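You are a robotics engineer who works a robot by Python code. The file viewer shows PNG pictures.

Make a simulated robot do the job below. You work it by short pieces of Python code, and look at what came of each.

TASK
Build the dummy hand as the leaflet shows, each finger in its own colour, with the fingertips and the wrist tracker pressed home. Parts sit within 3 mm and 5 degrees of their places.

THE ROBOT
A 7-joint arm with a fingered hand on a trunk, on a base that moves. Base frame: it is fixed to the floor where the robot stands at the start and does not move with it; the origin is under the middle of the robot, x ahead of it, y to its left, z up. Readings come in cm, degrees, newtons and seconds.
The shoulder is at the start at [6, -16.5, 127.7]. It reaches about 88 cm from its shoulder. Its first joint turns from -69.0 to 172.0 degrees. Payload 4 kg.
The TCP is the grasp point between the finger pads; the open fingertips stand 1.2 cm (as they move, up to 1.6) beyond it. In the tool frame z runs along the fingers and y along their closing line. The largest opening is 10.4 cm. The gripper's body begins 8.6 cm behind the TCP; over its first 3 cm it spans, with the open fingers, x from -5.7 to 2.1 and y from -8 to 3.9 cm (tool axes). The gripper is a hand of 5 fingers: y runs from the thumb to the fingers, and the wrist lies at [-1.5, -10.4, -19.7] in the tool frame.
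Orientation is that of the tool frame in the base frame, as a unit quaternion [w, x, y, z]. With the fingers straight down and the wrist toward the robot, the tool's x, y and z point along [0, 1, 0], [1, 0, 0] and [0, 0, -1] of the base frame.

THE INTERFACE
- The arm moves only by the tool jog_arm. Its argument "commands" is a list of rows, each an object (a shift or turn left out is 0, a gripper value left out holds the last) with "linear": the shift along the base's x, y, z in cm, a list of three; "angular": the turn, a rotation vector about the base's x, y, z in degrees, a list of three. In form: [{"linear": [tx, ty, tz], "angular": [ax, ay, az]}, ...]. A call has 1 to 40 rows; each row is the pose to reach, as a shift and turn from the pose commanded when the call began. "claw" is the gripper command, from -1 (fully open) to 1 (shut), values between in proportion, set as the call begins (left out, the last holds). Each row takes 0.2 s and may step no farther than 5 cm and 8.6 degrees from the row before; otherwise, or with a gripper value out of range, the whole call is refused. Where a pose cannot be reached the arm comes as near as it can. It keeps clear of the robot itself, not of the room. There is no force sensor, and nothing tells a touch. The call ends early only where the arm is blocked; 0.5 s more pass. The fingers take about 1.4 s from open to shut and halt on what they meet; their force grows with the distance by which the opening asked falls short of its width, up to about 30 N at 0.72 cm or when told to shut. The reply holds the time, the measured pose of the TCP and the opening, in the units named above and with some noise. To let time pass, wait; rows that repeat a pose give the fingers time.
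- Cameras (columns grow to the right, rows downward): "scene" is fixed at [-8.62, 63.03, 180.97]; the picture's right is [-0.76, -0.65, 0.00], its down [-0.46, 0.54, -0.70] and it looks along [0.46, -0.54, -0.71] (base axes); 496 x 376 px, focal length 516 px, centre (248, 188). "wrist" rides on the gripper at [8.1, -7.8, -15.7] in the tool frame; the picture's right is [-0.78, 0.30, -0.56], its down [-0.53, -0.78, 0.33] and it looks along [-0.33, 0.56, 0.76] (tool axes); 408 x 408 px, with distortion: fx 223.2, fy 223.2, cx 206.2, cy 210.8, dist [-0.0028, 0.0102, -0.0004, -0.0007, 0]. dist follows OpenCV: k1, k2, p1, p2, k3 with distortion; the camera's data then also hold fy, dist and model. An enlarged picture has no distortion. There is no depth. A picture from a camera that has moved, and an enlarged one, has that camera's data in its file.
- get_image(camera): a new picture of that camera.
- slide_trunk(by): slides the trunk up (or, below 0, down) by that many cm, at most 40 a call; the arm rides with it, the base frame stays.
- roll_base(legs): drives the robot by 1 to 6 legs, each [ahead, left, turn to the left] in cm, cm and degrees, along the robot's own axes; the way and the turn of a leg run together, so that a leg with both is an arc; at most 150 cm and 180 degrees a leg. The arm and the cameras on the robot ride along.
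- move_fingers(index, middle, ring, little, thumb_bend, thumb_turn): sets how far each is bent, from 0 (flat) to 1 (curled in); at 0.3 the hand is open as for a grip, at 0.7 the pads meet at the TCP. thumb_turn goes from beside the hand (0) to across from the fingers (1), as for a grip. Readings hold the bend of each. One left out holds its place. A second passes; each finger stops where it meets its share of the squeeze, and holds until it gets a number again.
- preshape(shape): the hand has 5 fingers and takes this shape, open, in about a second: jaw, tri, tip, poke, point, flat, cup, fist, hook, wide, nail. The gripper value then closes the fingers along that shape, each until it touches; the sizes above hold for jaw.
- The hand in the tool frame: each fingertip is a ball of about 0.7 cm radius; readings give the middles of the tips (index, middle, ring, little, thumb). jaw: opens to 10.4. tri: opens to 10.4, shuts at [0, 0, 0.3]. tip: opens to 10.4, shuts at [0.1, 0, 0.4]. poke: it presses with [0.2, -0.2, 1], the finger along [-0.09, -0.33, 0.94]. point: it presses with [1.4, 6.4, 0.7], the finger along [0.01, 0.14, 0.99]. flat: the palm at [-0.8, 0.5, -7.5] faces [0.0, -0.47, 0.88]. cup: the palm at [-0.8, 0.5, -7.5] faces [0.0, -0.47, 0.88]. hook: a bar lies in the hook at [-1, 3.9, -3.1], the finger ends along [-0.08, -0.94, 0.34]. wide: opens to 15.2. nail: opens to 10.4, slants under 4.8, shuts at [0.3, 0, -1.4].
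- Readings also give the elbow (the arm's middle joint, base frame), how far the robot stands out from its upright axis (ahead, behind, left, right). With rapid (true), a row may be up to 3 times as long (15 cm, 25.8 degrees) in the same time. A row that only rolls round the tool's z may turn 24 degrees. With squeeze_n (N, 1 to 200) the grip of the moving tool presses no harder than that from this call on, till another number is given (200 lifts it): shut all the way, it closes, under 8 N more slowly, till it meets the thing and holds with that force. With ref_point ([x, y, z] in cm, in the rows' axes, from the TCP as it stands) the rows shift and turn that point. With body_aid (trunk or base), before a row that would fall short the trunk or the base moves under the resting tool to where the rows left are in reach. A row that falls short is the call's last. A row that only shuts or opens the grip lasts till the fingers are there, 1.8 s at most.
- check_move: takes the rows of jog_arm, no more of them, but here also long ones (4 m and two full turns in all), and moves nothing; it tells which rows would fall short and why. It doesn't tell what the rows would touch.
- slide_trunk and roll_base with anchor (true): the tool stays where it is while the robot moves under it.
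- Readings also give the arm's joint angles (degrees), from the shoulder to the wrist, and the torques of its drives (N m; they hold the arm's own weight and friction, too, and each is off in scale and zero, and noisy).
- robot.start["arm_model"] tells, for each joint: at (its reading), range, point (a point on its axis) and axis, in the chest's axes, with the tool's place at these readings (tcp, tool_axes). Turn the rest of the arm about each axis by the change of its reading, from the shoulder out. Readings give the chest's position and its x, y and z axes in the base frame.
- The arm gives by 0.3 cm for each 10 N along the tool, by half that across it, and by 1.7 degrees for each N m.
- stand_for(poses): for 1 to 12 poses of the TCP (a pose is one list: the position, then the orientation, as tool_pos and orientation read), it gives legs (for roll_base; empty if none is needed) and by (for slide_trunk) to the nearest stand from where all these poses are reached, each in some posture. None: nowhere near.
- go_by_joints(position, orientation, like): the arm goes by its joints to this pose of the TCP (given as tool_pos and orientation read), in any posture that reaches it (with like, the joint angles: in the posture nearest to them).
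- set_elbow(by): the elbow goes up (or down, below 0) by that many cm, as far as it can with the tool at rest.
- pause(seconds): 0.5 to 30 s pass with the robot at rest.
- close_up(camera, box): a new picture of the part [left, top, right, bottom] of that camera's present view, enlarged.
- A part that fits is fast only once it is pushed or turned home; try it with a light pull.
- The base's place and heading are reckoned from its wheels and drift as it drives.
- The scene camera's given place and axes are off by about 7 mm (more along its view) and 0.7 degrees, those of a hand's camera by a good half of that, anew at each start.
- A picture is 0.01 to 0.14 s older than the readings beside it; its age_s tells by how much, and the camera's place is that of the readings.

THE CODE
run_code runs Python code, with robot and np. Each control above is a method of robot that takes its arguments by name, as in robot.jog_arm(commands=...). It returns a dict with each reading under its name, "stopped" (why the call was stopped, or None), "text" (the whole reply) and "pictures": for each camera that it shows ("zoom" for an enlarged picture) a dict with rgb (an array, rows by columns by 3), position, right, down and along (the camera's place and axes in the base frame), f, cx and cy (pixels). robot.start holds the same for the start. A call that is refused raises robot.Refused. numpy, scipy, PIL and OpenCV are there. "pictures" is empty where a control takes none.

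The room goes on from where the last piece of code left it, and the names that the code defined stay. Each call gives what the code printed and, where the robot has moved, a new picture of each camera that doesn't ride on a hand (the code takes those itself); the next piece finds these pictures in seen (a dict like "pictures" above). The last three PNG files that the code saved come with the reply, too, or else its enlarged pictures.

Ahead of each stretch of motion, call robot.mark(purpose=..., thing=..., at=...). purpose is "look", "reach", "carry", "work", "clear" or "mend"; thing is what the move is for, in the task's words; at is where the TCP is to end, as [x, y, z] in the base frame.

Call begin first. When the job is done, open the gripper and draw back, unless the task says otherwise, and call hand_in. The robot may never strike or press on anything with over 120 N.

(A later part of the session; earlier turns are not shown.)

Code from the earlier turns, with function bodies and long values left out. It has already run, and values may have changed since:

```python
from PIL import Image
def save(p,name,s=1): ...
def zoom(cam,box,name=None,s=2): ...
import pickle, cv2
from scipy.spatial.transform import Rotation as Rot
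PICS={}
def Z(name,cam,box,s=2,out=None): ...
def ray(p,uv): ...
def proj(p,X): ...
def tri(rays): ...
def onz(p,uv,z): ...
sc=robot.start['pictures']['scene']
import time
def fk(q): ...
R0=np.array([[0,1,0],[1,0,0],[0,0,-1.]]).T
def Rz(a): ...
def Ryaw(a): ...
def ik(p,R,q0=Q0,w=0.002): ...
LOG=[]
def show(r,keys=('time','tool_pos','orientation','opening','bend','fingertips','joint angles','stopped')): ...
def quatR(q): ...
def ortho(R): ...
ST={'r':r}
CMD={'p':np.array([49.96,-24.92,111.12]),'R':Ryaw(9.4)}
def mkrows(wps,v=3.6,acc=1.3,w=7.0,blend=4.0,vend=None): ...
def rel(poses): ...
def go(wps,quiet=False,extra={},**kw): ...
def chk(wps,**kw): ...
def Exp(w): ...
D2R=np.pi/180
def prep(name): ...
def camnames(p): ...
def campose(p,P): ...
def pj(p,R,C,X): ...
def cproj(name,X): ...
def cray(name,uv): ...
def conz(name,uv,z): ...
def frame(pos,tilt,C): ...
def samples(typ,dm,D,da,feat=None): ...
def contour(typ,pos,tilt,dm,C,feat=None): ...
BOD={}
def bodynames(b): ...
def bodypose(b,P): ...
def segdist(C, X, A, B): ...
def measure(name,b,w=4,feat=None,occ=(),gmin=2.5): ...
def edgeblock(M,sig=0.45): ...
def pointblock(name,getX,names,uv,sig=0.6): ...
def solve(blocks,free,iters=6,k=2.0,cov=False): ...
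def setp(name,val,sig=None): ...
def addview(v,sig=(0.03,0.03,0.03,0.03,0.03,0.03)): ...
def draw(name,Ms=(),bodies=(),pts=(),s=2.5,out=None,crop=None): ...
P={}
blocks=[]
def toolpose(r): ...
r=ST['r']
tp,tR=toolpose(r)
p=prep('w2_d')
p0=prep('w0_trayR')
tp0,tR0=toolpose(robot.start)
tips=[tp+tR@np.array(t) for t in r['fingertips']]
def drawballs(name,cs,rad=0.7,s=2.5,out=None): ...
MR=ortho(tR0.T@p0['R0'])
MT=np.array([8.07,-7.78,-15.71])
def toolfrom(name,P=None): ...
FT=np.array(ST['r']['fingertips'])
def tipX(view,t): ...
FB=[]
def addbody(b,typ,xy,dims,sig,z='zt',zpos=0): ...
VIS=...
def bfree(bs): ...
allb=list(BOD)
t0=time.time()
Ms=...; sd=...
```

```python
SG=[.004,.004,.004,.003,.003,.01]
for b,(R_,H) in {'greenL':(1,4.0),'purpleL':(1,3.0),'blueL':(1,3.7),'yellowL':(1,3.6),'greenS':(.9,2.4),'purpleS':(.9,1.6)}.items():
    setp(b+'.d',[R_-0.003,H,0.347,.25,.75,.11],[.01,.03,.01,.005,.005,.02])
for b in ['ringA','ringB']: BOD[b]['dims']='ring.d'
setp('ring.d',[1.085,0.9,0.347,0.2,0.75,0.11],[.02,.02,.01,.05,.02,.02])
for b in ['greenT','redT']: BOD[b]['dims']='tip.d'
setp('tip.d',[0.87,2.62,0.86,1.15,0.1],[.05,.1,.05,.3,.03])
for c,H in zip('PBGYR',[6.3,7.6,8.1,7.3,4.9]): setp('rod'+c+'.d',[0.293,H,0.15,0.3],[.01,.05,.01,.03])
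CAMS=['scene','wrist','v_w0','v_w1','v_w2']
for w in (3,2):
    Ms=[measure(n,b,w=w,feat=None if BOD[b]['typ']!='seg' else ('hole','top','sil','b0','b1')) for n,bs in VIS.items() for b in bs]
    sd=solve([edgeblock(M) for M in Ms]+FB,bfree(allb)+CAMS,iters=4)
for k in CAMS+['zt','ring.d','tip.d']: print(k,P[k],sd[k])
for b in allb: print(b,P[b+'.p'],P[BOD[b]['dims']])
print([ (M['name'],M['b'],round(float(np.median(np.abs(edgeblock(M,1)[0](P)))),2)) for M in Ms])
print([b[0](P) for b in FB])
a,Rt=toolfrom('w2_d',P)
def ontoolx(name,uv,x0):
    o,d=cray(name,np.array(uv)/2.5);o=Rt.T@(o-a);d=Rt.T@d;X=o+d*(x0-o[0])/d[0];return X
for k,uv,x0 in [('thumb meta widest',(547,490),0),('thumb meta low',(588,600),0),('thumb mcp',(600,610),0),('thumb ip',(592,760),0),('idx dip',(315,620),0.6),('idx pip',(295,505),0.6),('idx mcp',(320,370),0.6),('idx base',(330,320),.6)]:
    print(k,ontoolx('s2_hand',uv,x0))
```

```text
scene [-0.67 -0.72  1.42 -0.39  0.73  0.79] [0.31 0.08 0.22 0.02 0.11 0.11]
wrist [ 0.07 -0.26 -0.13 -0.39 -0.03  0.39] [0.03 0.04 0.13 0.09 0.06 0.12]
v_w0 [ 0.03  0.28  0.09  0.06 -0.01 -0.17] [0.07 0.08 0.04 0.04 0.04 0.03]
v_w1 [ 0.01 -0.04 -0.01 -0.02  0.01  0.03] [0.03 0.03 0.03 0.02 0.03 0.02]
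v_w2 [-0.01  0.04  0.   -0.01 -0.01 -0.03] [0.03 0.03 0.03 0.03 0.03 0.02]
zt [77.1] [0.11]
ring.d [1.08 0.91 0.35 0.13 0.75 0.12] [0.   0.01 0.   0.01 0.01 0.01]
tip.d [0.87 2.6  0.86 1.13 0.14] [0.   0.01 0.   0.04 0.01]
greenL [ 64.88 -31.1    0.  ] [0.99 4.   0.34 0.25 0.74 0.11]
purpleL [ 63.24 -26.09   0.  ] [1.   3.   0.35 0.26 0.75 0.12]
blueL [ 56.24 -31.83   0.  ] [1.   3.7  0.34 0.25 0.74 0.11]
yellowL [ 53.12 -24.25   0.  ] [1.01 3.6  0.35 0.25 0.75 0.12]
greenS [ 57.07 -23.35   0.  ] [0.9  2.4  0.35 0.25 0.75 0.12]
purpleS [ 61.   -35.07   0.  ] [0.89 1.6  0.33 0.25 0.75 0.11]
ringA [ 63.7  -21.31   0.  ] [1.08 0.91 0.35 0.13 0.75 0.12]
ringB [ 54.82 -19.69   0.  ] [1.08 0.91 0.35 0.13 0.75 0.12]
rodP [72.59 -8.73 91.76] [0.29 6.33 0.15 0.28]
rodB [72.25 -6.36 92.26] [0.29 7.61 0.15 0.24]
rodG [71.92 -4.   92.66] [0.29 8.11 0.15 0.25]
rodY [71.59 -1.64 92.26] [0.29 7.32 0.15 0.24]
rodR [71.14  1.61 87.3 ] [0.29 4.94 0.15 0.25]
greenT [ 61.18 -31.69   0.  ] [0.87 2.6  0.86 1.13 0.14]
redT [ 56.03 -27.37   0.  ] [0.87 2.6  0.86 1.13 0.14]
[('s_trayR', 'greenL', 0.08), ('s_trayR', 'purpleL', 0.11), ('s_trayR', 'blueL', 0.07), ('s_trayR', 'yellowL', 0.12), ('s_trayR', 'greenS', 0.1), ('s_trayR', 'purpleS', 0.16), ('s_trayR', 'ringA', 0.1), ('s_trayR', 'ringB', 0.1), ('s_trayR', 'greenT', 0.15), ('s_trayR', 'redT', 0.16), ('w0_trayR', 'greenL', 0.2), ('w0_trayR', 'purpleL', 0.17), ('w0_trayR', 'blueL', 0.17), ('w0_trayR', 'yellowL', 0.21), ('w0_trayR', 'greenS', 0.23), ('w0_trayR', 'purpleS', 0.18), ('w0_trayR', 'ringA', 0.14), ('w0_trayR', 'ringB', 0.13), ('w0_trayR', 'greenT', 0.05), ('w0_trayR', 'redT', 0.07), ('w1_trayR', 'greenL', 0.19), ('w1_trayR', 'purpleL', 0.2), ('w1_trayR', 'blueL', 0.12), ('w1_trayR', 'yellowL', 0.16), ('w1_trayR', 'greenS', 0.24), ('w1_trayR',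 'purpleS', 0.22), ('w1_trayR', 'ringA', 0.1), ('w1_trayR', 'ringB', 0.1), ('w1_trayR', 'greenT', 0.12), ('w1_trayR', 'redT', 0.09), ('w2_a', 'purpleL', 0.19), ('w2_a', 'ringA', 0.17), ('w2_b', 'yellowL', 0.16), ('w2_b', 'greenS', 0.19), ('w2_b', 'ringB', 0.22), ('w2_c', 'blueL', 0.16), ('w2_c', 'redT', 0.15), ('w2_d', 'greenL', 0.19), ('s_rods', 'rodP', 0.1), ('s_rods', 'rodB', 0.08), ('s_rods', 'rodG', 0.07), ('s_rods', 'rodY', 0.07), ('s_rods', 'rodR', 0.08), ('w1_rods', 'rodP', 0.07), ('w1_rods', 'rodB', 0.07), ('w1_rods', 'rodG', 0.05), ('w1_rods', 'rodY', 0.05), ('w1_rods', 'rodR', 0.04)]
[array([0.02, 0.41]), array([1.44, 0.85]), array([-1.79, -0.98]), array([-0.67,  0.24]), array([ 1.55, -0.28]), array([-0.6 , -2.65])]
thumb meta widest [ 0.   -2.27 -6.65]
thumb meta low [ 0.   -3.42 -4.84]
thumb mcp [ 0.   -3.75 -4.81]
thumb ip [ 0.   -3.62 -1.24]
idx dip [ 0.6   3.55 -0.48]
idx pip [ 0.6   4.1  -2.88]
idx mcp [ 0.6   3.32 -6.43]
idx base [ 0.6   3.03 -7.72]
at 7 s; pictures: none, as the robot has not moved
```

```python
Z('s_trayL1','scene',[100,262,182,324]);Z('s_trayL2','scene',[112,288,194,350]);Z('s_trk','scene',[70,216,152,278],2.5,'z3.png')
zt=P['zt'][0]
LP={'ringC':((714,208),.9,'ring'),'ringD':((780,384),.9,'ring'),'ringE':((661,664),.9,'ring'),'yellowS':((577,267),2.0,'seg'),'redL':((505,329),3.2,'seg'),'blueS':((345,516),2.2,'seg'),
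  'yellowT':((603,443),2.55,'tip'),'purpleT':((753,495),2.55,'tip'),'blueT':((517,565),2.55,'tip')}
for b,(uv,h,typ) in LP.items():
    X=conz('s_trayL',np.array(uv)/2.5,zt+h)
    addbody(b,typ,X,[(1.0 if b[-1]=='L' else 0.9)-.003,h,0.347,.25,.75,.11],[.05,.3,.02,.005,.005,.02])
    if typ!='seg': BOD[b]['dims']=typ+'.d'
for w in (5,3,2):
    Ms=[measure(n,b,w=w,feat=None if BOD[b]['typ']!='seg' else ('hole','top','sil','b0','b1')) for n in ['s_trayL','s_trayL1','s_trayL2'] for b in LP]
    solve([edgeblock(M) for M in Ms],[b+'.p' for b in LP]+[b+'.d' for b in LP if BOD[b]['typ']=='seg'],iters=3)
for b in LP: print(b,P[b+'.p'],P[BOD[b]['dims']])
draw('s_trayL1',Ms,out='z1.png')
# pegs
pr=[conz('s_trayR',np.array(uv)/2.5,zt+0.55) for uv in [(613,109),(1063,286),(200,567),(670,768)]]
pl=[conz('s_trayL',np.array(uv)/2.5,zt+0.55) for uv in [(665,114),(987,288),(253,569),(590,773)]]
PEG=[(a*(1-s)+b*s)*(1-t)+(c*(1-s)+d*s)*t for a,b,c,d in (pr,pl) for s in (0,.5,1) for t in (0,1/3,2/3,1)]
print(np.array(pr),np.array(pl))
print('peg top',tri([cray('s_trayR',np.array((670,768))/2.5),cray('w2_b',np.array((206,786))/2.5),cray('w1_trayR',np.array((189,531))/2.5)]))
L1=tri([cray('s_stand',np.array((1137,306))/2.5),cray('w0_trayR',np.array((457,118))/2.5)]);print('leaf corner',L1)
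PICS['s_full']=dict(sc,cam='scene')
L2=tri([cray('s_full',(251.5,13)),cray('w0_leaf',np.array((999,497))/2.5)]);print('leaf top right',L2)
L3=tri([cray('s_full',(287,96)),cray('w0_leaf',np.array((670,907))/2.5)]);print('leaf bottom right',L3)
print('tray edge',conz('s_trayR',np.array((716,918))/2.5,zt),tri([cray('s_trayR',np.array((36,651))/2.5),(conz('s_trayR',np.array((34,620))/2.5,zt),np.array([0,0,1.]))]))
# thumb base
r=robot.get_image(camera='wrist');PICS['w2_full']=dict(r['pictures']['wrist'],cam='wrist')
X=tri([cray('s2_hand',np.array((547,490))/2.5),cray('w2_full',np.array((520,552))/2)]);print(Rt.T@(X[0]-a),X[1])
```

```text
ringC [54.77 19.39  0.  ] [1.08 0.91 0.35 0.13 0.75 0.12]
ringD [49.38 22.18  0.  ] [1.08 0.91 0.35 0.13 0.75 0.12]
ringE [45.77 29.87  0.  ] [1.08 0.91 0.35 0.13 0.75 0.12]
yellowS [55.57 23.48  0.  ] [0.9  2.01 0.34 0.25 0.75 0.13]
redL [54.82 26.44  0.  ] [1.   3.19 0.34 0.25 0.75 0.11]
blueS [54.36 32.44  0.  ] [0.9  2.22 0.35 0.25 0.74 0.11]
yellowT [50.9  26.87  0.  ] [0.87 2.6  0.86 1.13 0.14]
purpleT [46.84 25.54  0.  ] [0.87 2.6  0.86 1.13 0.14]
blueT [49.98 30.74  0.  ] [0.87 2.6  0.86 1.13 0.14]
[[ 65.83 -35.24  77.65]
 [ 54.99 -36.72  77.65]
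 [ 63.49 -18.7   77.65]
 [ 52.66 -20.2   77.65]] [[58.34 17.89 77.65]
 [47.49 16.4  77.65]
 [56.03 34.45 77.65]
 [45.19 32.91 77.65]]
peg top (array([ 52.67, -20.22,  77.63]), [0.0065245659554682145, 0.009143968447674724, 0.0116652136154069])
leaf corner (array([ 70.79, -17.13,  76.25]), [0.011894298090048393, 0.011894298090059858])
leaf top right (array([ 89.49, -56.84, 102.6 ]), [0.05608989362072982, 0.05608989362076981])
leaf bottom right (array([ 75.25, -58.62,  76.44]), [0.11357863282517017, 0.11357863282515578])
tray edge [ 49.79 -17.97  77.1 ] (array([ 65.45, -15.83,  76.23]), [0.0065552801877103075, 0.006555280187718965])
[ 0.92 -3.39 -7.93] [0.14210735263350763, 0.1421073526334652]
at 7 s; pictures: z3.png, z1.png
```

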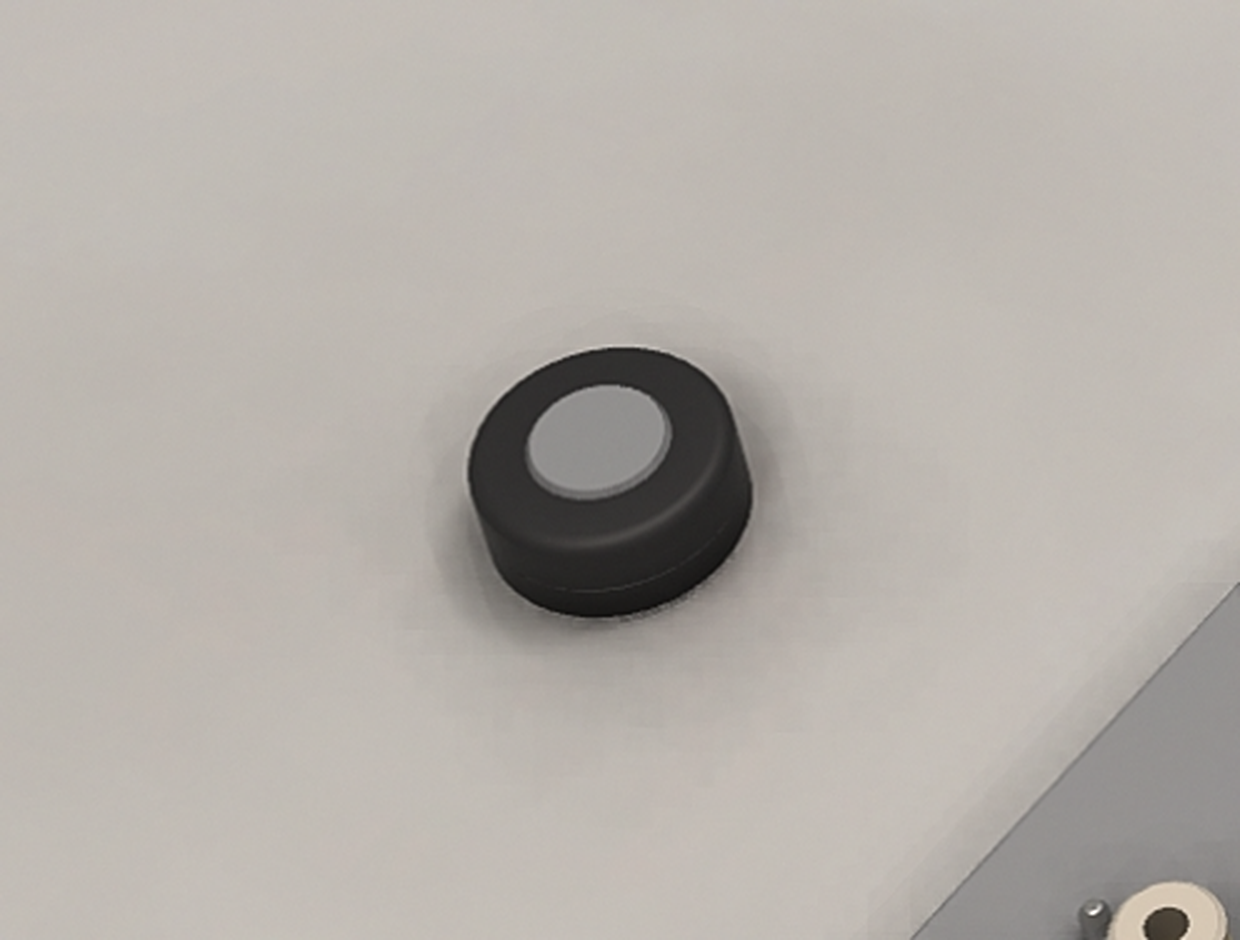

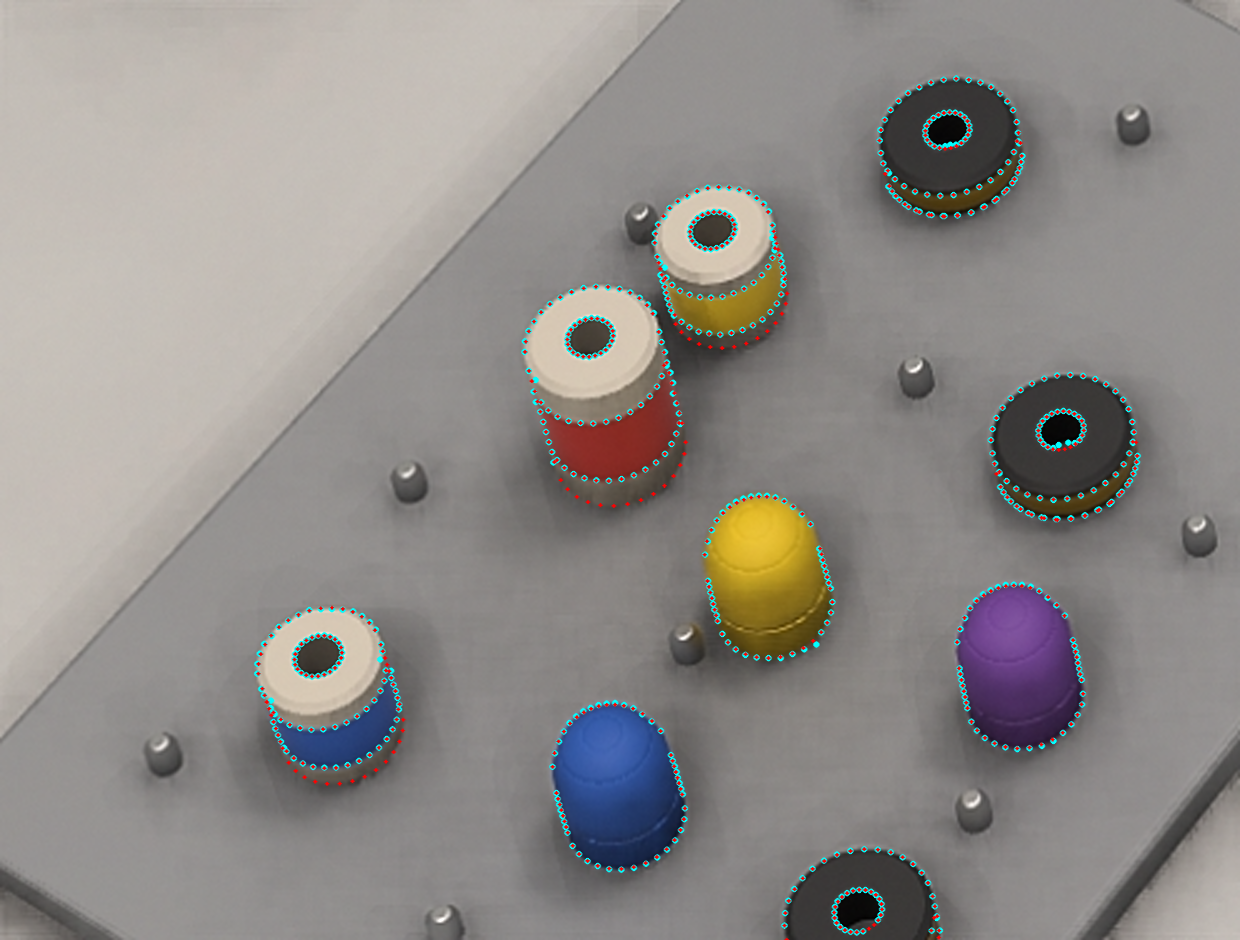

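```python
lib2=r'''
def Rx(a): return Rot.from_euler('x',a,degrees=True).as_matrix()
def Ry(a): return Rot.from_euler('y',a,degrees=True).as_matrix()
def Rg(yaw,ax=-3.0,ay=0.0): return Ryaw(yaw)@Ry(ay)@Rx(ax)
def chain(pts,rads,lab):
    out=[]
    for (a,ra),(b,rb) in zip(zip(pts[:-1],rads[:-1]),zip(pts[1:],rads[1:])):
        a=np.array(a,float);b=np.array(b,float);n=int(np.linalg.norm(b-a)/0.5)+2
        for t in np.linspace(0,1,n): out.append((a+t*(b-a),ra+t*(rb-ra),lab))
    return out
def handballs(tips):
    t=np.array(tips,float);B=[]
    for i,(m,lab) in enumerate([((0.8,3.2,-6.4),'index'),((-1.1,3.2,-6.6),'middle'),((-2.8,3.2,-6.6),'ring'),((-4.4,2.6,-7.2),'little')]):
        x,y,z=t[i];m=np.array(m)
        if y<5.0: B+=chain([m,(x,4.1+0.45*(y-2.6),-2.9),(x,y+0.95,-0.6),t[i]],[1.0,0.95,0.9,0.7],lab)
        else: B+=chain([m,(m+t[i])/2+[0,0.3,-0.2],t[i]],[1.0,0.95,0.72],lab)
    x,y,z=t[4]
    B+=chain([(0.3,-2.8,-8.5),(0.3,-2.6,-6.9),(x,-3.75+0.5*(y+2.58),-4.8),(x,y-1.05,-1.2),t[4]],[1.6,1.6,1.05,1.05,0.72],'thumb')
    for x in np.arange(-5.0,1.7,0.8):
        for y in np.arange(-6,2.6,0.8): B.append((np.array([x,y,-7.5+0.534*(y-0.5)])+np.array([0,0.47,-0.88])*0.8,0.8,'palm'))
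    B.append((np.array([8.1,-7.8,-15.7]),2.8,'camera'))
    B+=chain([(8.1,-7.8,-15.7),(2,-9,-17)],[1.5,1.5],'bracket')
    return np.array([b[0] for b in B]),np.array([b[1] for b in B]),[b[2] for b in B]
def sdcyl(X,c,R,z0,z1):
    dr=np.hypot(X[:,0]-c[0],X[:,1]-c[1])-R;dz=np.maximum(z0-X[:,2],X[:,2]-z1)
    return np.where((dr>0)|(dz>0),np.hypot(np.maximum(dr,0),np.maximum(dz,0)),np.maximum(dr,dz))
def sdbox(X,c,yaw,half):
    q=np.abs((X-c)@Rz(yaw))-half
    return np.linalg.norm(np.maximum(q,0),axis=1)+np.minimum(q.max(1),0)
LA,LB,LC=np.array([70.79,-17.13,76.25]),np.array([75.25,-58.62,76.44]),np.array([89.49,-56.84,102.6])
def obstacles(X,skip=()):
    out={}
    for b in BOD:
        if b in skip or BOD[b].get('off'): continue
        pos,_=bodypose(b,P);d=P[BOD[b]['dims']];out[b]=sdcyl(X,pos,d[0],pos[2],pos[2]+d[1])
    out['peg']=np.min([sdcyl(X,p,0.27,77,77.65) for p in PEG],axis=0)
    e1=(LB-LA)/np.linalg.norm(LB-LA);e2=(LC-LB)/np.linalg.norm(LC-LB);n=np.cross(e1,e2)
    a=np.clip((X-LA)@e1,0,41.8);b=np.clip((X-LA)@e2,0,30);out['leaflet']=np.linalg.norm(X-LA-a[:,None]*e1-b[:,None]*e2,axis=1)-0.2
    g=(P['rodG.p']+P['rodB.p'])/2
    out['dummy']=sdbox(X,np.array([g[0],g[1],84.4]),8,np.array([1.4,5.1,7.1]))
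    out['knuckle']=np.min([sdcyl(X,P['rod'+c+'.p'],1.1,85,P['rod'+c+'.p'][2]) for c in 'PBGYR'],axis=0)
    r=P['rodR.p'];out['thumbledge']=sdbox(X,np.array([r[0],r[1]-0.5,85]),8,np.array([1.3,1.9,2.0]))
    out['wristcyl']=sdcyl(X,g,2.6,76,84)
    if 'tray' not in skip: out['tray']=X[:,2]-P['zt'][0]
    return out
def clear(poses,tips,skip=(),top=4,pr=True):
    c,rad,lab=handballs(tips);best={}
    for p,R in poses:
        X=p+c@R.T
        for k,d in obstacles(X,skip).items():
            d=d-rad;i=d.argmin()
            if k not in best or d[i]<best[k][0]: best[k]=(round(float(d[i]),2),lab[i])
    L=sorted(best.items(),key=lambda kv:kv[1][0])
    if pr: print('clear',L[:top])
    return L
def tcp_for(point,R,g): return np.array(point,float)-R@np.array(g,float)
'''
open('lib2.py','w').write(lib2);exec(lib2)
G=np.array([-0.2,0.07,0.37])
Rp=Rg(-10)
X=np.array([*P['purpleL.p'][:2],zt+2.2]);tp=tcp_for(X,Rp,G);print(tp,CMD['p'])
a,Rt=toolfrom('w2_d',P);print('true-cmd',a-CMD['p'])
wp=[(tp+[0,0,3],Rp),(tp,Rp)]
clear(mkrows(wp,v=2),ST['r']['fingertips'],top=6);
```

```text
[ 63.18 -25.87  79.67] [ 64.2 -26.   87. ]
true-cmd [-0.28 -0.02  0.02]
clear [('purpleL', (0.82, 'middle')), ('greenS', (1.42, 'thumb')), ('tray', (1.44, 'index')), ('peg', (1.57, 'thumb')), ('greenL', (2.03, 'middle')), ('redT', (2.39, 'thumb'))]
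at 7 s; pictures: none, as the robot has not moved
```

```python
VN=[2]
def newview():
    VN[0]+=1;v='w%d'%VN[0];addview(v)
    r=robot.get_image(camera='wrist');PICS[v+'_full']=dict(r['pictures']['wrist'],cam='wrist',view=v);ST['view']=v
    a,Rt=toolfrom(v+'_full');ST['tp'],ST['tR']=a,Rt
    ST['off']=a-CMD['p']
    print(v,'tool',a,'off',ST['off'],'roff',Rot.from_matrix(Rt@CMD['R'].T).as_rotvec(degrees=True))
    return v
def zat(cam,X,tag,half=None,out=None,s=2):
    v=ST['view']
    if cam=='wrist':
        u=cproj(v+'_full',X)[0];h=half or 34;u=np.clip(u,h,408-h);box=[u[0]-h,u[1]-h,u[0]+h,u[1]+h];n=v+'_'+tag
    else:
        u=cproj('s_full',X)[0];h=half or 31;box=[u[0]-h*1.32,u[1]-h,u[0]+h*1.32,u[1]+h];n='s'+v[1:]+'_'+tag
    Z(n,cam,np.round(box),s,out);return n
OFF=np.array([-0.28,-0.02,0.02])
robot.mark(purpose='reach',thing='long purple finger segment',at=[float(x) for x in tp])
r=go([(tp-OFF+[0,0,3],Rp),(tp-OFF,Rp)],v=2,acc=0.8)
v=newview()
n=zat('wrist',X,'a',half=45)
for w in (8,3):
    Ms=[measure(n,'purpleL',w=w,feat=('hole','top','sil','b0','b1'))]
    print(np.median(np.abs(edgeblock(Ms[0],1)[0](P))))
    solve([edgeblock(M) for M in Ms],['v_'+v],iters=3)
print(P['v_'+v]);draw(n,Ms,out='z1.png')
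a,Rt=toolfrom(n,P);print('part in tool',Rt.T@(X-a))
zat('scene',X+[0,0,2],'a',out='z2.png');
```

```text
t 8.7 rows 6 pos [63.35, -25.96, 79.55] err [-0.11 -0.11 -0.1 ] rerr [-0.12  0.33  0.18] q [-8.2, 42.4, 6.9, 89.3, 30.9, -47.6, 18.7] trunk [-77.2, 13.8] 
   tips [[0.55, 2.65, 0.57], [-1.01, 2.46, 0.4], [-3.1, 8.67, -1.31], [-5.07, 7.17, -3.11], [0.07, -2.58, 0.24]] [0.54, 0.56, 0.1, 0.06, 0.48, 1.0]
w3 tool [ 63.4  -25.88  79.67] off [-0.06 -0.03  0.03] roff [0.05 0.3  0.11]
4.106527376903912
0.5164363175291382
[-0.01 -0.03  0.06 -0.02 -0.   -0.  ]
part in tool [-0.19 -0.14  0.43]
at 9 s; pictures: scene, z1.png, z2.png
```

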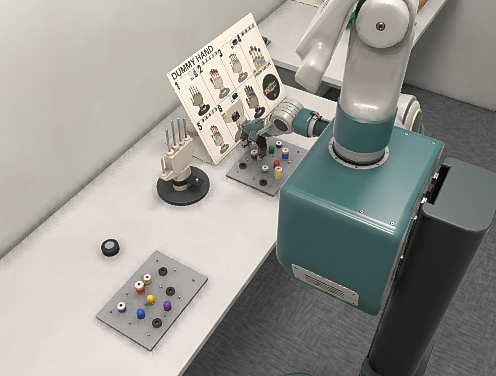

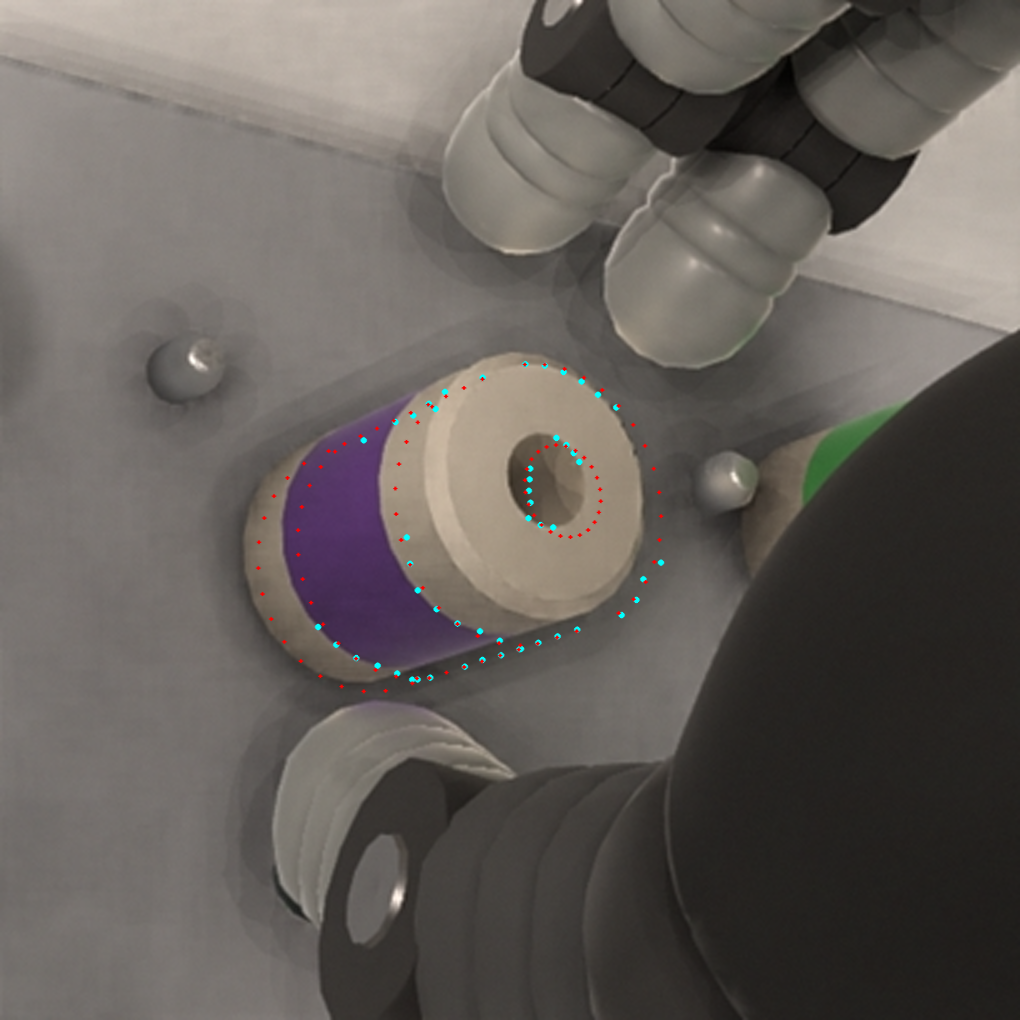

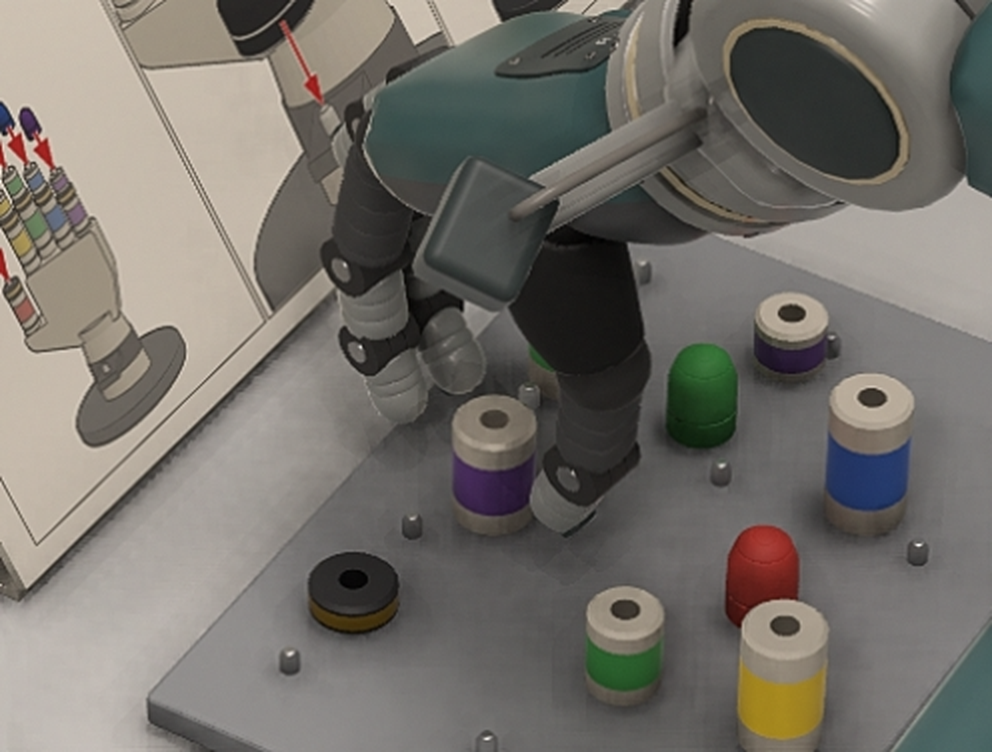

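```python
lib3=r'''
from scipy.ndimage import gaussian_filter
SEGF=('hole','top','sil','b0','b1')
def deffeat(b): return SEGF if BOD[b]['typ']=='seg' else None
def coarse(name,bs,rng=30,occ=()):
    p=prep(name);R,C=campose(p,P)
    if 'gx' not in p:
        im=np.asarray(p['rgb'],np.float32);p['gx']=gaussian_filter(im,(1.3,1.3,0),order=(0,1,0));p['gy']=gaussian_filter(im,(1.3,1.3,0),order=(1,0,0))
    h,w=p['gx'].shape[:2];sh=np.arange(-rng,rng+1);sc=np.zeros((len(sh),len(sh)));dep=[]
    for b in bs:
        pos,tilt=bodypose(b,P);X,T,lab=contour(BOD[b]['typ'],pos,tilt,P[BOD[b]['dims']],C,deffeat(b))
        ok=np.ones(len(X),bool)
        for A,B,rad in occ: ok&=segdist(C,X,np.array(A,float),np.array(B,float))>rad
        u=pj(p,R,C,X);t=pj(p,R,C,X+0.01*T)-u;t/=np.linalg.norm(t,axis=1)[:,None]+1e-12;dep.append(((X-C)@R)[:,2].mean())
        for ui,ti in zip(u[ok],t[ok]):
            if not(0<ui[0]<w and 0<ui[1]<h): continue
            xs=np.clip(int(ui[0])+sh,0,w-1);ys=np.clip(int(ui[1])+sh,0,h-1)
            gx=p['gx'][np.ix_(ys,xs)];gy=p['gy'][np.ix_(ys,xs)]
            gn=np.linalg.norm(-ti[1]*gx+ti[0]*gy,axis=2);gt=np.linalg.norm(ti[0]*gx+ti[1]*gy,axis=2)
            sc+=np.tanh(np.maximum(gn-1.5*gt,0)/8)
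    i,j=np.unravel_index(sc.argmax(),sc.shape);d=np.mean(dep)
    return R@np.array([sh[j]*d/p['f'],sh[i]*d/p['f'],0])
def addview(v,sig=(0.1,0.1,0.1,0.08,0.08,0.08)): setp('v_'+v,np.zeros(6),sig)
def resid(Ms): return [(M['name'],M['b'],int((M['wt']>0).sum()),round(float(np.median(np.abs(edgeblock(M,1)[0](P)))),2)) for M in Ms if (M['wt']>0).any()]
def register(pairs,occ=(),rng=30,pr=True):
    """pairs: [(pic,[bodies])]; fits the view's pose on known bodies"""
    n0,b0=pairs[0];vn='v_'+prep(n0)['view']
    d=coarse(n0,b0,rng,occ);P[vn]=P[vn]-np.r_[d,0,0,0]
    for w in (4,2.5,2):
        Ms=[measure(n,b,w=w,feat=deffeat(b),occ=occ) for n,bs in pairs for b in bs]
        sd=solve([edgeblock(M) for M in Ms],[vn],iters=3)
    if pr: print(vn,P[vn],'sd',sd[vn][:3],resid(Ms))
    return Ms
def fingerocc(view,tips):
    a,Rt=toolfrom(view+'_full',P);t=np.array(tips,float);x,y,z=t[4];W=lambda q:a+Rt@np.array(q,float)
    occ=[(W(t[4]),W((x,y-1.05,-1.2)),0.9),(W((x,y-1.05,-1.2)),W((x,-3.75+0.5*(y+2.58),-4.8)),1.1),(W((0.3,-3,-5.4)),W((0.3,-2.3,-7.5)),1.75)]
    for i in (0,1):
        x,y,z=t[i];occ.append((W(t[i]),W((x,y+0.95,-0.6)),0.78))
    return occ
'''
open('lib3.py','w').write(lib3);exec(lib3)
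addview('w3')
Ms=register([('w3_a',['purpleL'])],occ=fingerocc('w3',ST['r']['fingertips']))
a,Rt=toolfrom('w3_a',P);print('part in tool',Rt.T@(X-a),'tool',a)
draw('w3_a',Ms,out='z1.png',s=2);
```

```text
v_w3 [-0.06 -0.15  0.1  -0.03  0.01 -0.02] sd [0.02 0.02 0.02] [('w3_a', 'purpleL', 74, 0.22)]
part in tool [-0.06 -0.11  0.48] tool [ 63.33 -26.04  79.78]
at 9 s; pictures: z1.png
```

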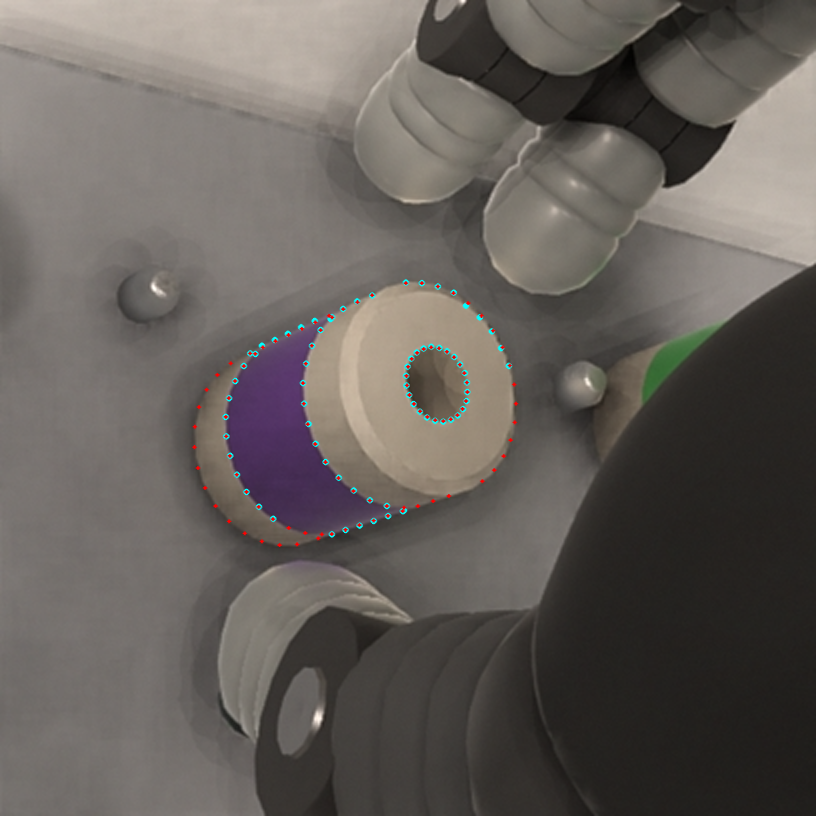

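```python
def fingers(**kw):
    r=robot.move_fingers(**kw);ST['r']=r;LOG.append({k:v for k,v in r.items() if k not in('pictures','text')})
    print('t',r['time'],'open',r['opening'],'tips',r['fingertips'],r['bend'],r['stopped']);return r
r=fingers(index=0.7,middle=0.7,thumb_bend=0.7)
v=newview()
n=zat('wrist',X,'a',half=45,out='z1.png')
zat('scene',X+[0,0,2],'a',out='z2.png');
```

```text
t 9.9 open 1.58 tips [[0.81, 2.25, 0.59], [-1.14, 1.75, 0.5], [-3.1, 8.67, -1.31], [-5.07, 7.17, -3.11], [0.04, -0.8, 0.17]] [0.57, 0.61, 0.1, 0.06, 0.69, 1.0] None
w4 tool [ 63.39 -25.89  79.7 ] off [-0.07 -0.03  0.05] roff [0.04 0.28 0.1 ]
at 10 s; pictures: scene, z1.png, z2.png
```

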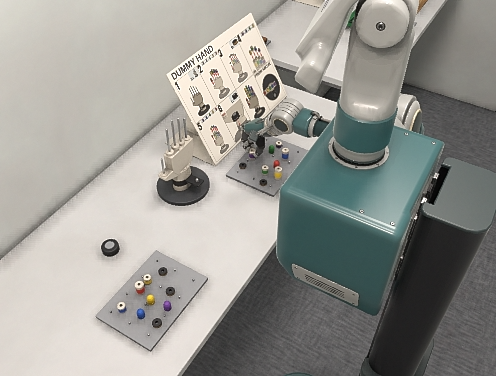

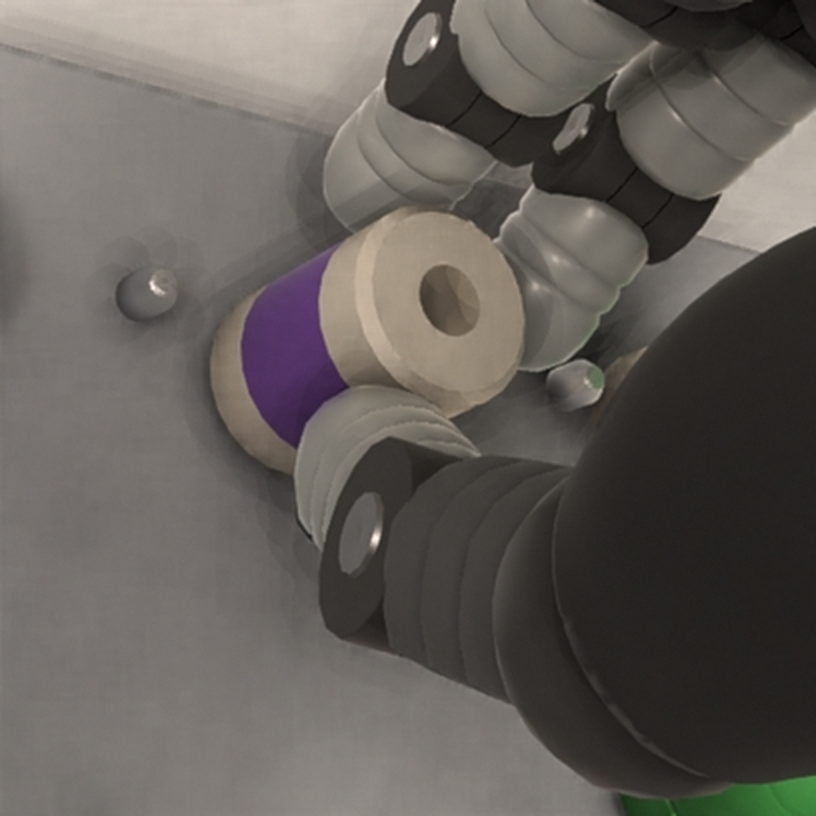

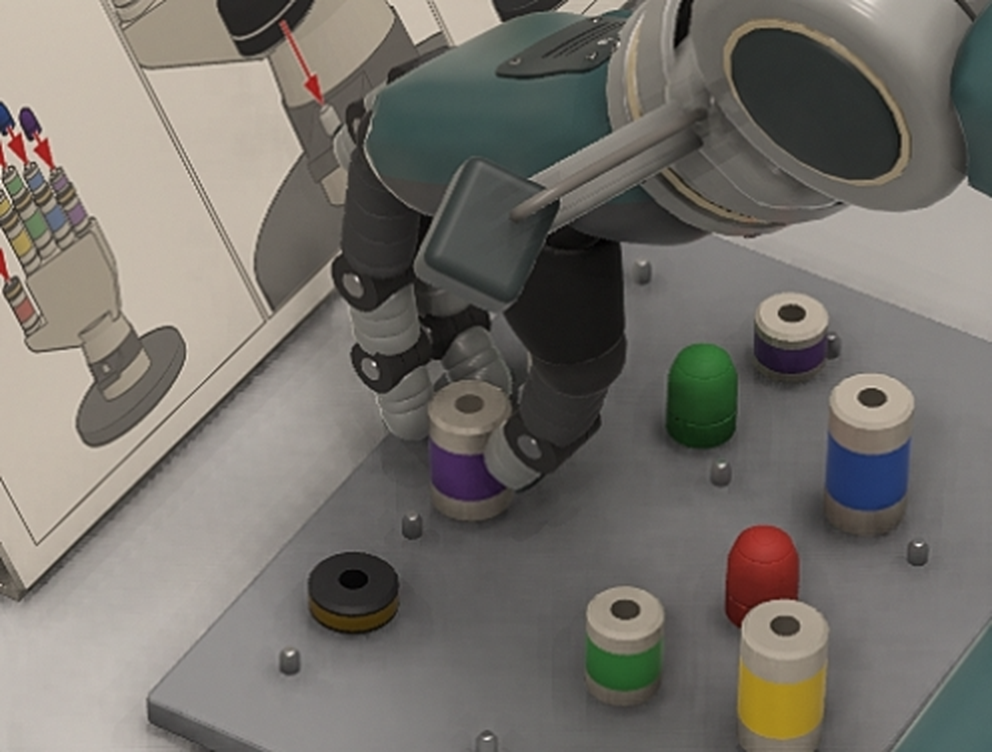

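```python
lib4=r'''
def free_body(b,pos=None):
    """make b a free body (own height and tilt)"""
    p0,_=bodypose(b,P);BOD[b]['z']=None
    setp(b+'.p',p0 if pos is None else pos,50);setp(b+'.t',P.get(b+'.t',[0,0]),15)
def axis(b):
    t=P.get(b+'.t',(0,0));a=np.array([t[0]*D2R,t[1]*D2R,1.]);return a/np.linalg.norm(a)
def sethold(b,view):
    a,Rt=toolfrom(view+'_full',P);ST['hold']=(b,Rt.T@(P[b+'.p']-a),Rt.T@axis(b))
    print('in tool: base',ST['hold'][1],'axis',np.round(ST['hold'][2],3).tolist())
def fromhold(view):
    b,p,ax=ST['hold'];a,Rt=toolfrom(view+'_full',P);w=Rt@ax
    setp(b+'.p',a+Rt@p,50);setp(b+'.t',w[:2]/w[2]/D2R,15)
def fitbody(b,names,occ=(),rng=30,extra=[],free=[],pr=True,ws=(5,3,2)):
    if rng:
        P[b+'.p']=P[b+'.p']+coarse(names[0],[b],rng,occ)
    for w in ws:
        Ms=[measure(n,b,w=w,feat=deffeat(b) if prep(n)['cam']=='scene' else None,occ=occ) for n in names]
        sd=solve([edgeblock(M) for M in Ms]+extra,[b+'.p',b+'.t']+free,iters=3)
    if pr: print(b,P[b+'.p'],'tilt',P.get(b+'.t'),'sd',sd[b+'.p'],sd.get(b+'.t'),resid(Ms))
    return Ms
def montage(ims,out):
    h=max(i.shape[0] for i in ims);Image.fromarray(np.hstack([np.pad(i,((0,h-i.shape[0]),(0,4),(0,0))) for i in ims])).save(out)
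'''
open('lib4.py','w').write(lib4);exec(lib4)
P['v_w4']=P['v_w3'].copy()
a,Rt=toolfrom('w4_a',P)
free_body('purpleL',np.r_[(a+Rt@np.array([0,0.78,0.4]))[:2],zt])
occ=fingerocc('w4',ST['r']['fingertips'])
Ms=fitbody('purpleL',['w4_a'],occ)
Ms=fitbody('purpleL',['w4_a','s4_a'],occ,rng=0)
sethold('purpleL','w4')
montage([draw('w4_a',Ms,s=1.8),draw('s4_a',Ms,s=3,crop=(500,400,950,900))],'z1.png')
def tipgaps():
    b,p,ax=ST['hold']
    for i in (0,1,4):
        d=np.array(ST['r']['fingertips'][i])-p;h=d@ax;print('  finger',i,'height',round(h,2),'radial',round(np.linalg.norm(d-h*ax),2),end='')
    print()
tipgaps()
```

```text
purpleL [ 63.97 -26.12  77.11] tilt [2.16 0.09] sd [0.01 0.01 0.02] [0.13 0.13] [('w4_a', 'purpleL', 78, 0.24)]
purpleL [ 63.97 -26.12  77.11] tilt [2.13 0.08] sd [0.01 0.01 0.01] [0.12 0.11] [('w4_a', 'purpleL', 78, 0.25), ('s4_a', 'purpleL', 68, 0.27)]
in tool: base [0.04 0.52 2.72] axis [0.007, 0.084, -0.996]
  finger 0 height 2.28 radial 1.72  finger 1 height 2.31 radial 1.58  finger 4 height 2.44 radial 1.53
at 10 s; pictures: z1.png
```

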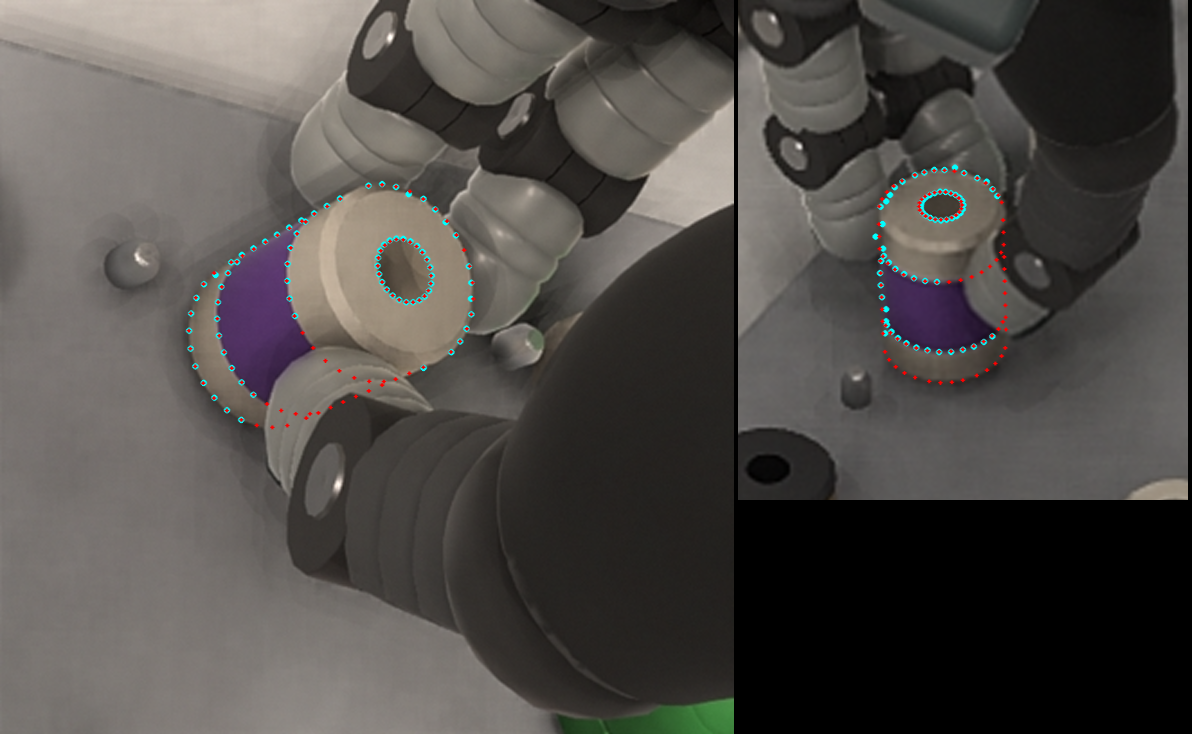

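```python
def align(v1,v2):
    c=np.cross(v1,v2);s=np.linalg.norm(c)
    return np.eye(3) if s<1e-9 else Exp(c/s*np.arctan2(s,v1@v2))
UP=np.array([0,0,1.])
def place_pose(B,Rnom):
    b,p,ax=ST['hold'];R=align(Rnom@ax,UP)@Rnom
    return np.array(B)-R@p,R
def rodtop(c): return P['rod'+c+'.p']+[0,0,P['rod'+c+'.d'][1]]
def partclear(poses,skip=()):
    b,p,ax=ST['hold'];d=P[BOD[b]['dims']];best={}
    for tp_,R in poses:
        Xs=np.array([tp_+R@(p+ax*h) for h in np.linspace(d[0]*0.6,max(d[1]-d[0]*0.6,d[0]*0.6),4)])
        for k,dd in obstacles(Xs,tuple(skip)+(b,'tray')).items(): best[k]=min(best.get(k,99),round(float(dd.min()-d[0]),2))
    print('part clear',sorted(best.items(),key=lambda kv:kv[1])[:3])
tp,Rp=place_pose(rodtop('P')+[0,0,1.3],Ryaw(8))
print(tp,Rot.from_matrix(Ryaw(8).T@Rp).as_rotvec(degrees=True))
c0=CMD['p'].copy()
wp=[(c0+[0,0,7],None),(tp+[-3,-5,1.0],Rp),(tp,Rp)]
poses=mkrows(wp,blend=5);clear(poses,ST['r']['fingertips'],skip=('purpleL',));partclear(poses);chk(wp,blend=5)
seat=place_pose(P['rodP.p']+[0,0,0.1],Ryaw(8));clear([seat],ST['r']['fingertips'],skip=('purpleL',),top=6)
robot.mark(purpose='carry',thing='long purple finger segment',at=[float(x) for x in seat[0]])
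r=go(wp,blend=5)
v=newview();fromhold(v)
zat('wrist',rodtop('P')+[0,0,0.8],'a',half=45,out='z1.png');zat('wrist',rodtop('G')+[0,0,-4],'b',half=90,out='z2.png');zat('scene',rodtop('B')+[0,0,-1],'a',out='z3.png');
```

```text
[ 71.85  -8.89 102.06] [-4.79  0.4  -0.  ]
clear [('greenL', (1.9, 'middle')), ('rodB', (1.96, 'index')), ('tray', (2.03, 'index')), ('peg', (2.09, 'index'))]
part clear [('peg', 0.55), ('rodP', 0.9), ('rodB', 1.1)]
every row is in reach
fingertips at the last pose, as now bent (base frame): [[73.8, -7.8, 101.6], [73.6, -9.9, 101.7], [80.6, -10.8, 104.0], [79.3, -13.0, 105.7], [70.9, -9.0, 101.8]]
clear [('rodP', (0.52, 'thumb')), ('rodB', (1.26, 'index')), ('knuckle', (1.5, 'index')), ('dummy', (1.94, 'index')), ('rodG', (2.8, 'palm')), ('leaflet', (3.11, 'little'))]
t 12.8 rows 12 pos [71.85, -8.9, 102.02] err [-0.   -0.01 -0.04] rerr [ 0.15  0.31 -0.2 ] q [26.9, 47.0, -11.8, 104.4, 40.3, -77.7, 20.6] trunk [-77.2, 13.8] 
   tips [[0.69, 2.44, 0.62], [-1.09, 1.87, 0.7], [-3.1, 8.67, -1.31], [-5.07, 7.17, -3.11], [0.1, -0.35, 0.1]] [0.55, 0.6, 0.1, 0.06, 0.72, 1.0]
w5 tool [ 71.79  -8.99 102.  ] off [-0.07 -0.1  -0.06] roff [ 0.12  0.3  -0.17]
at 13 s; pictures: scene, z1.png, z2.png, z3.png
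```

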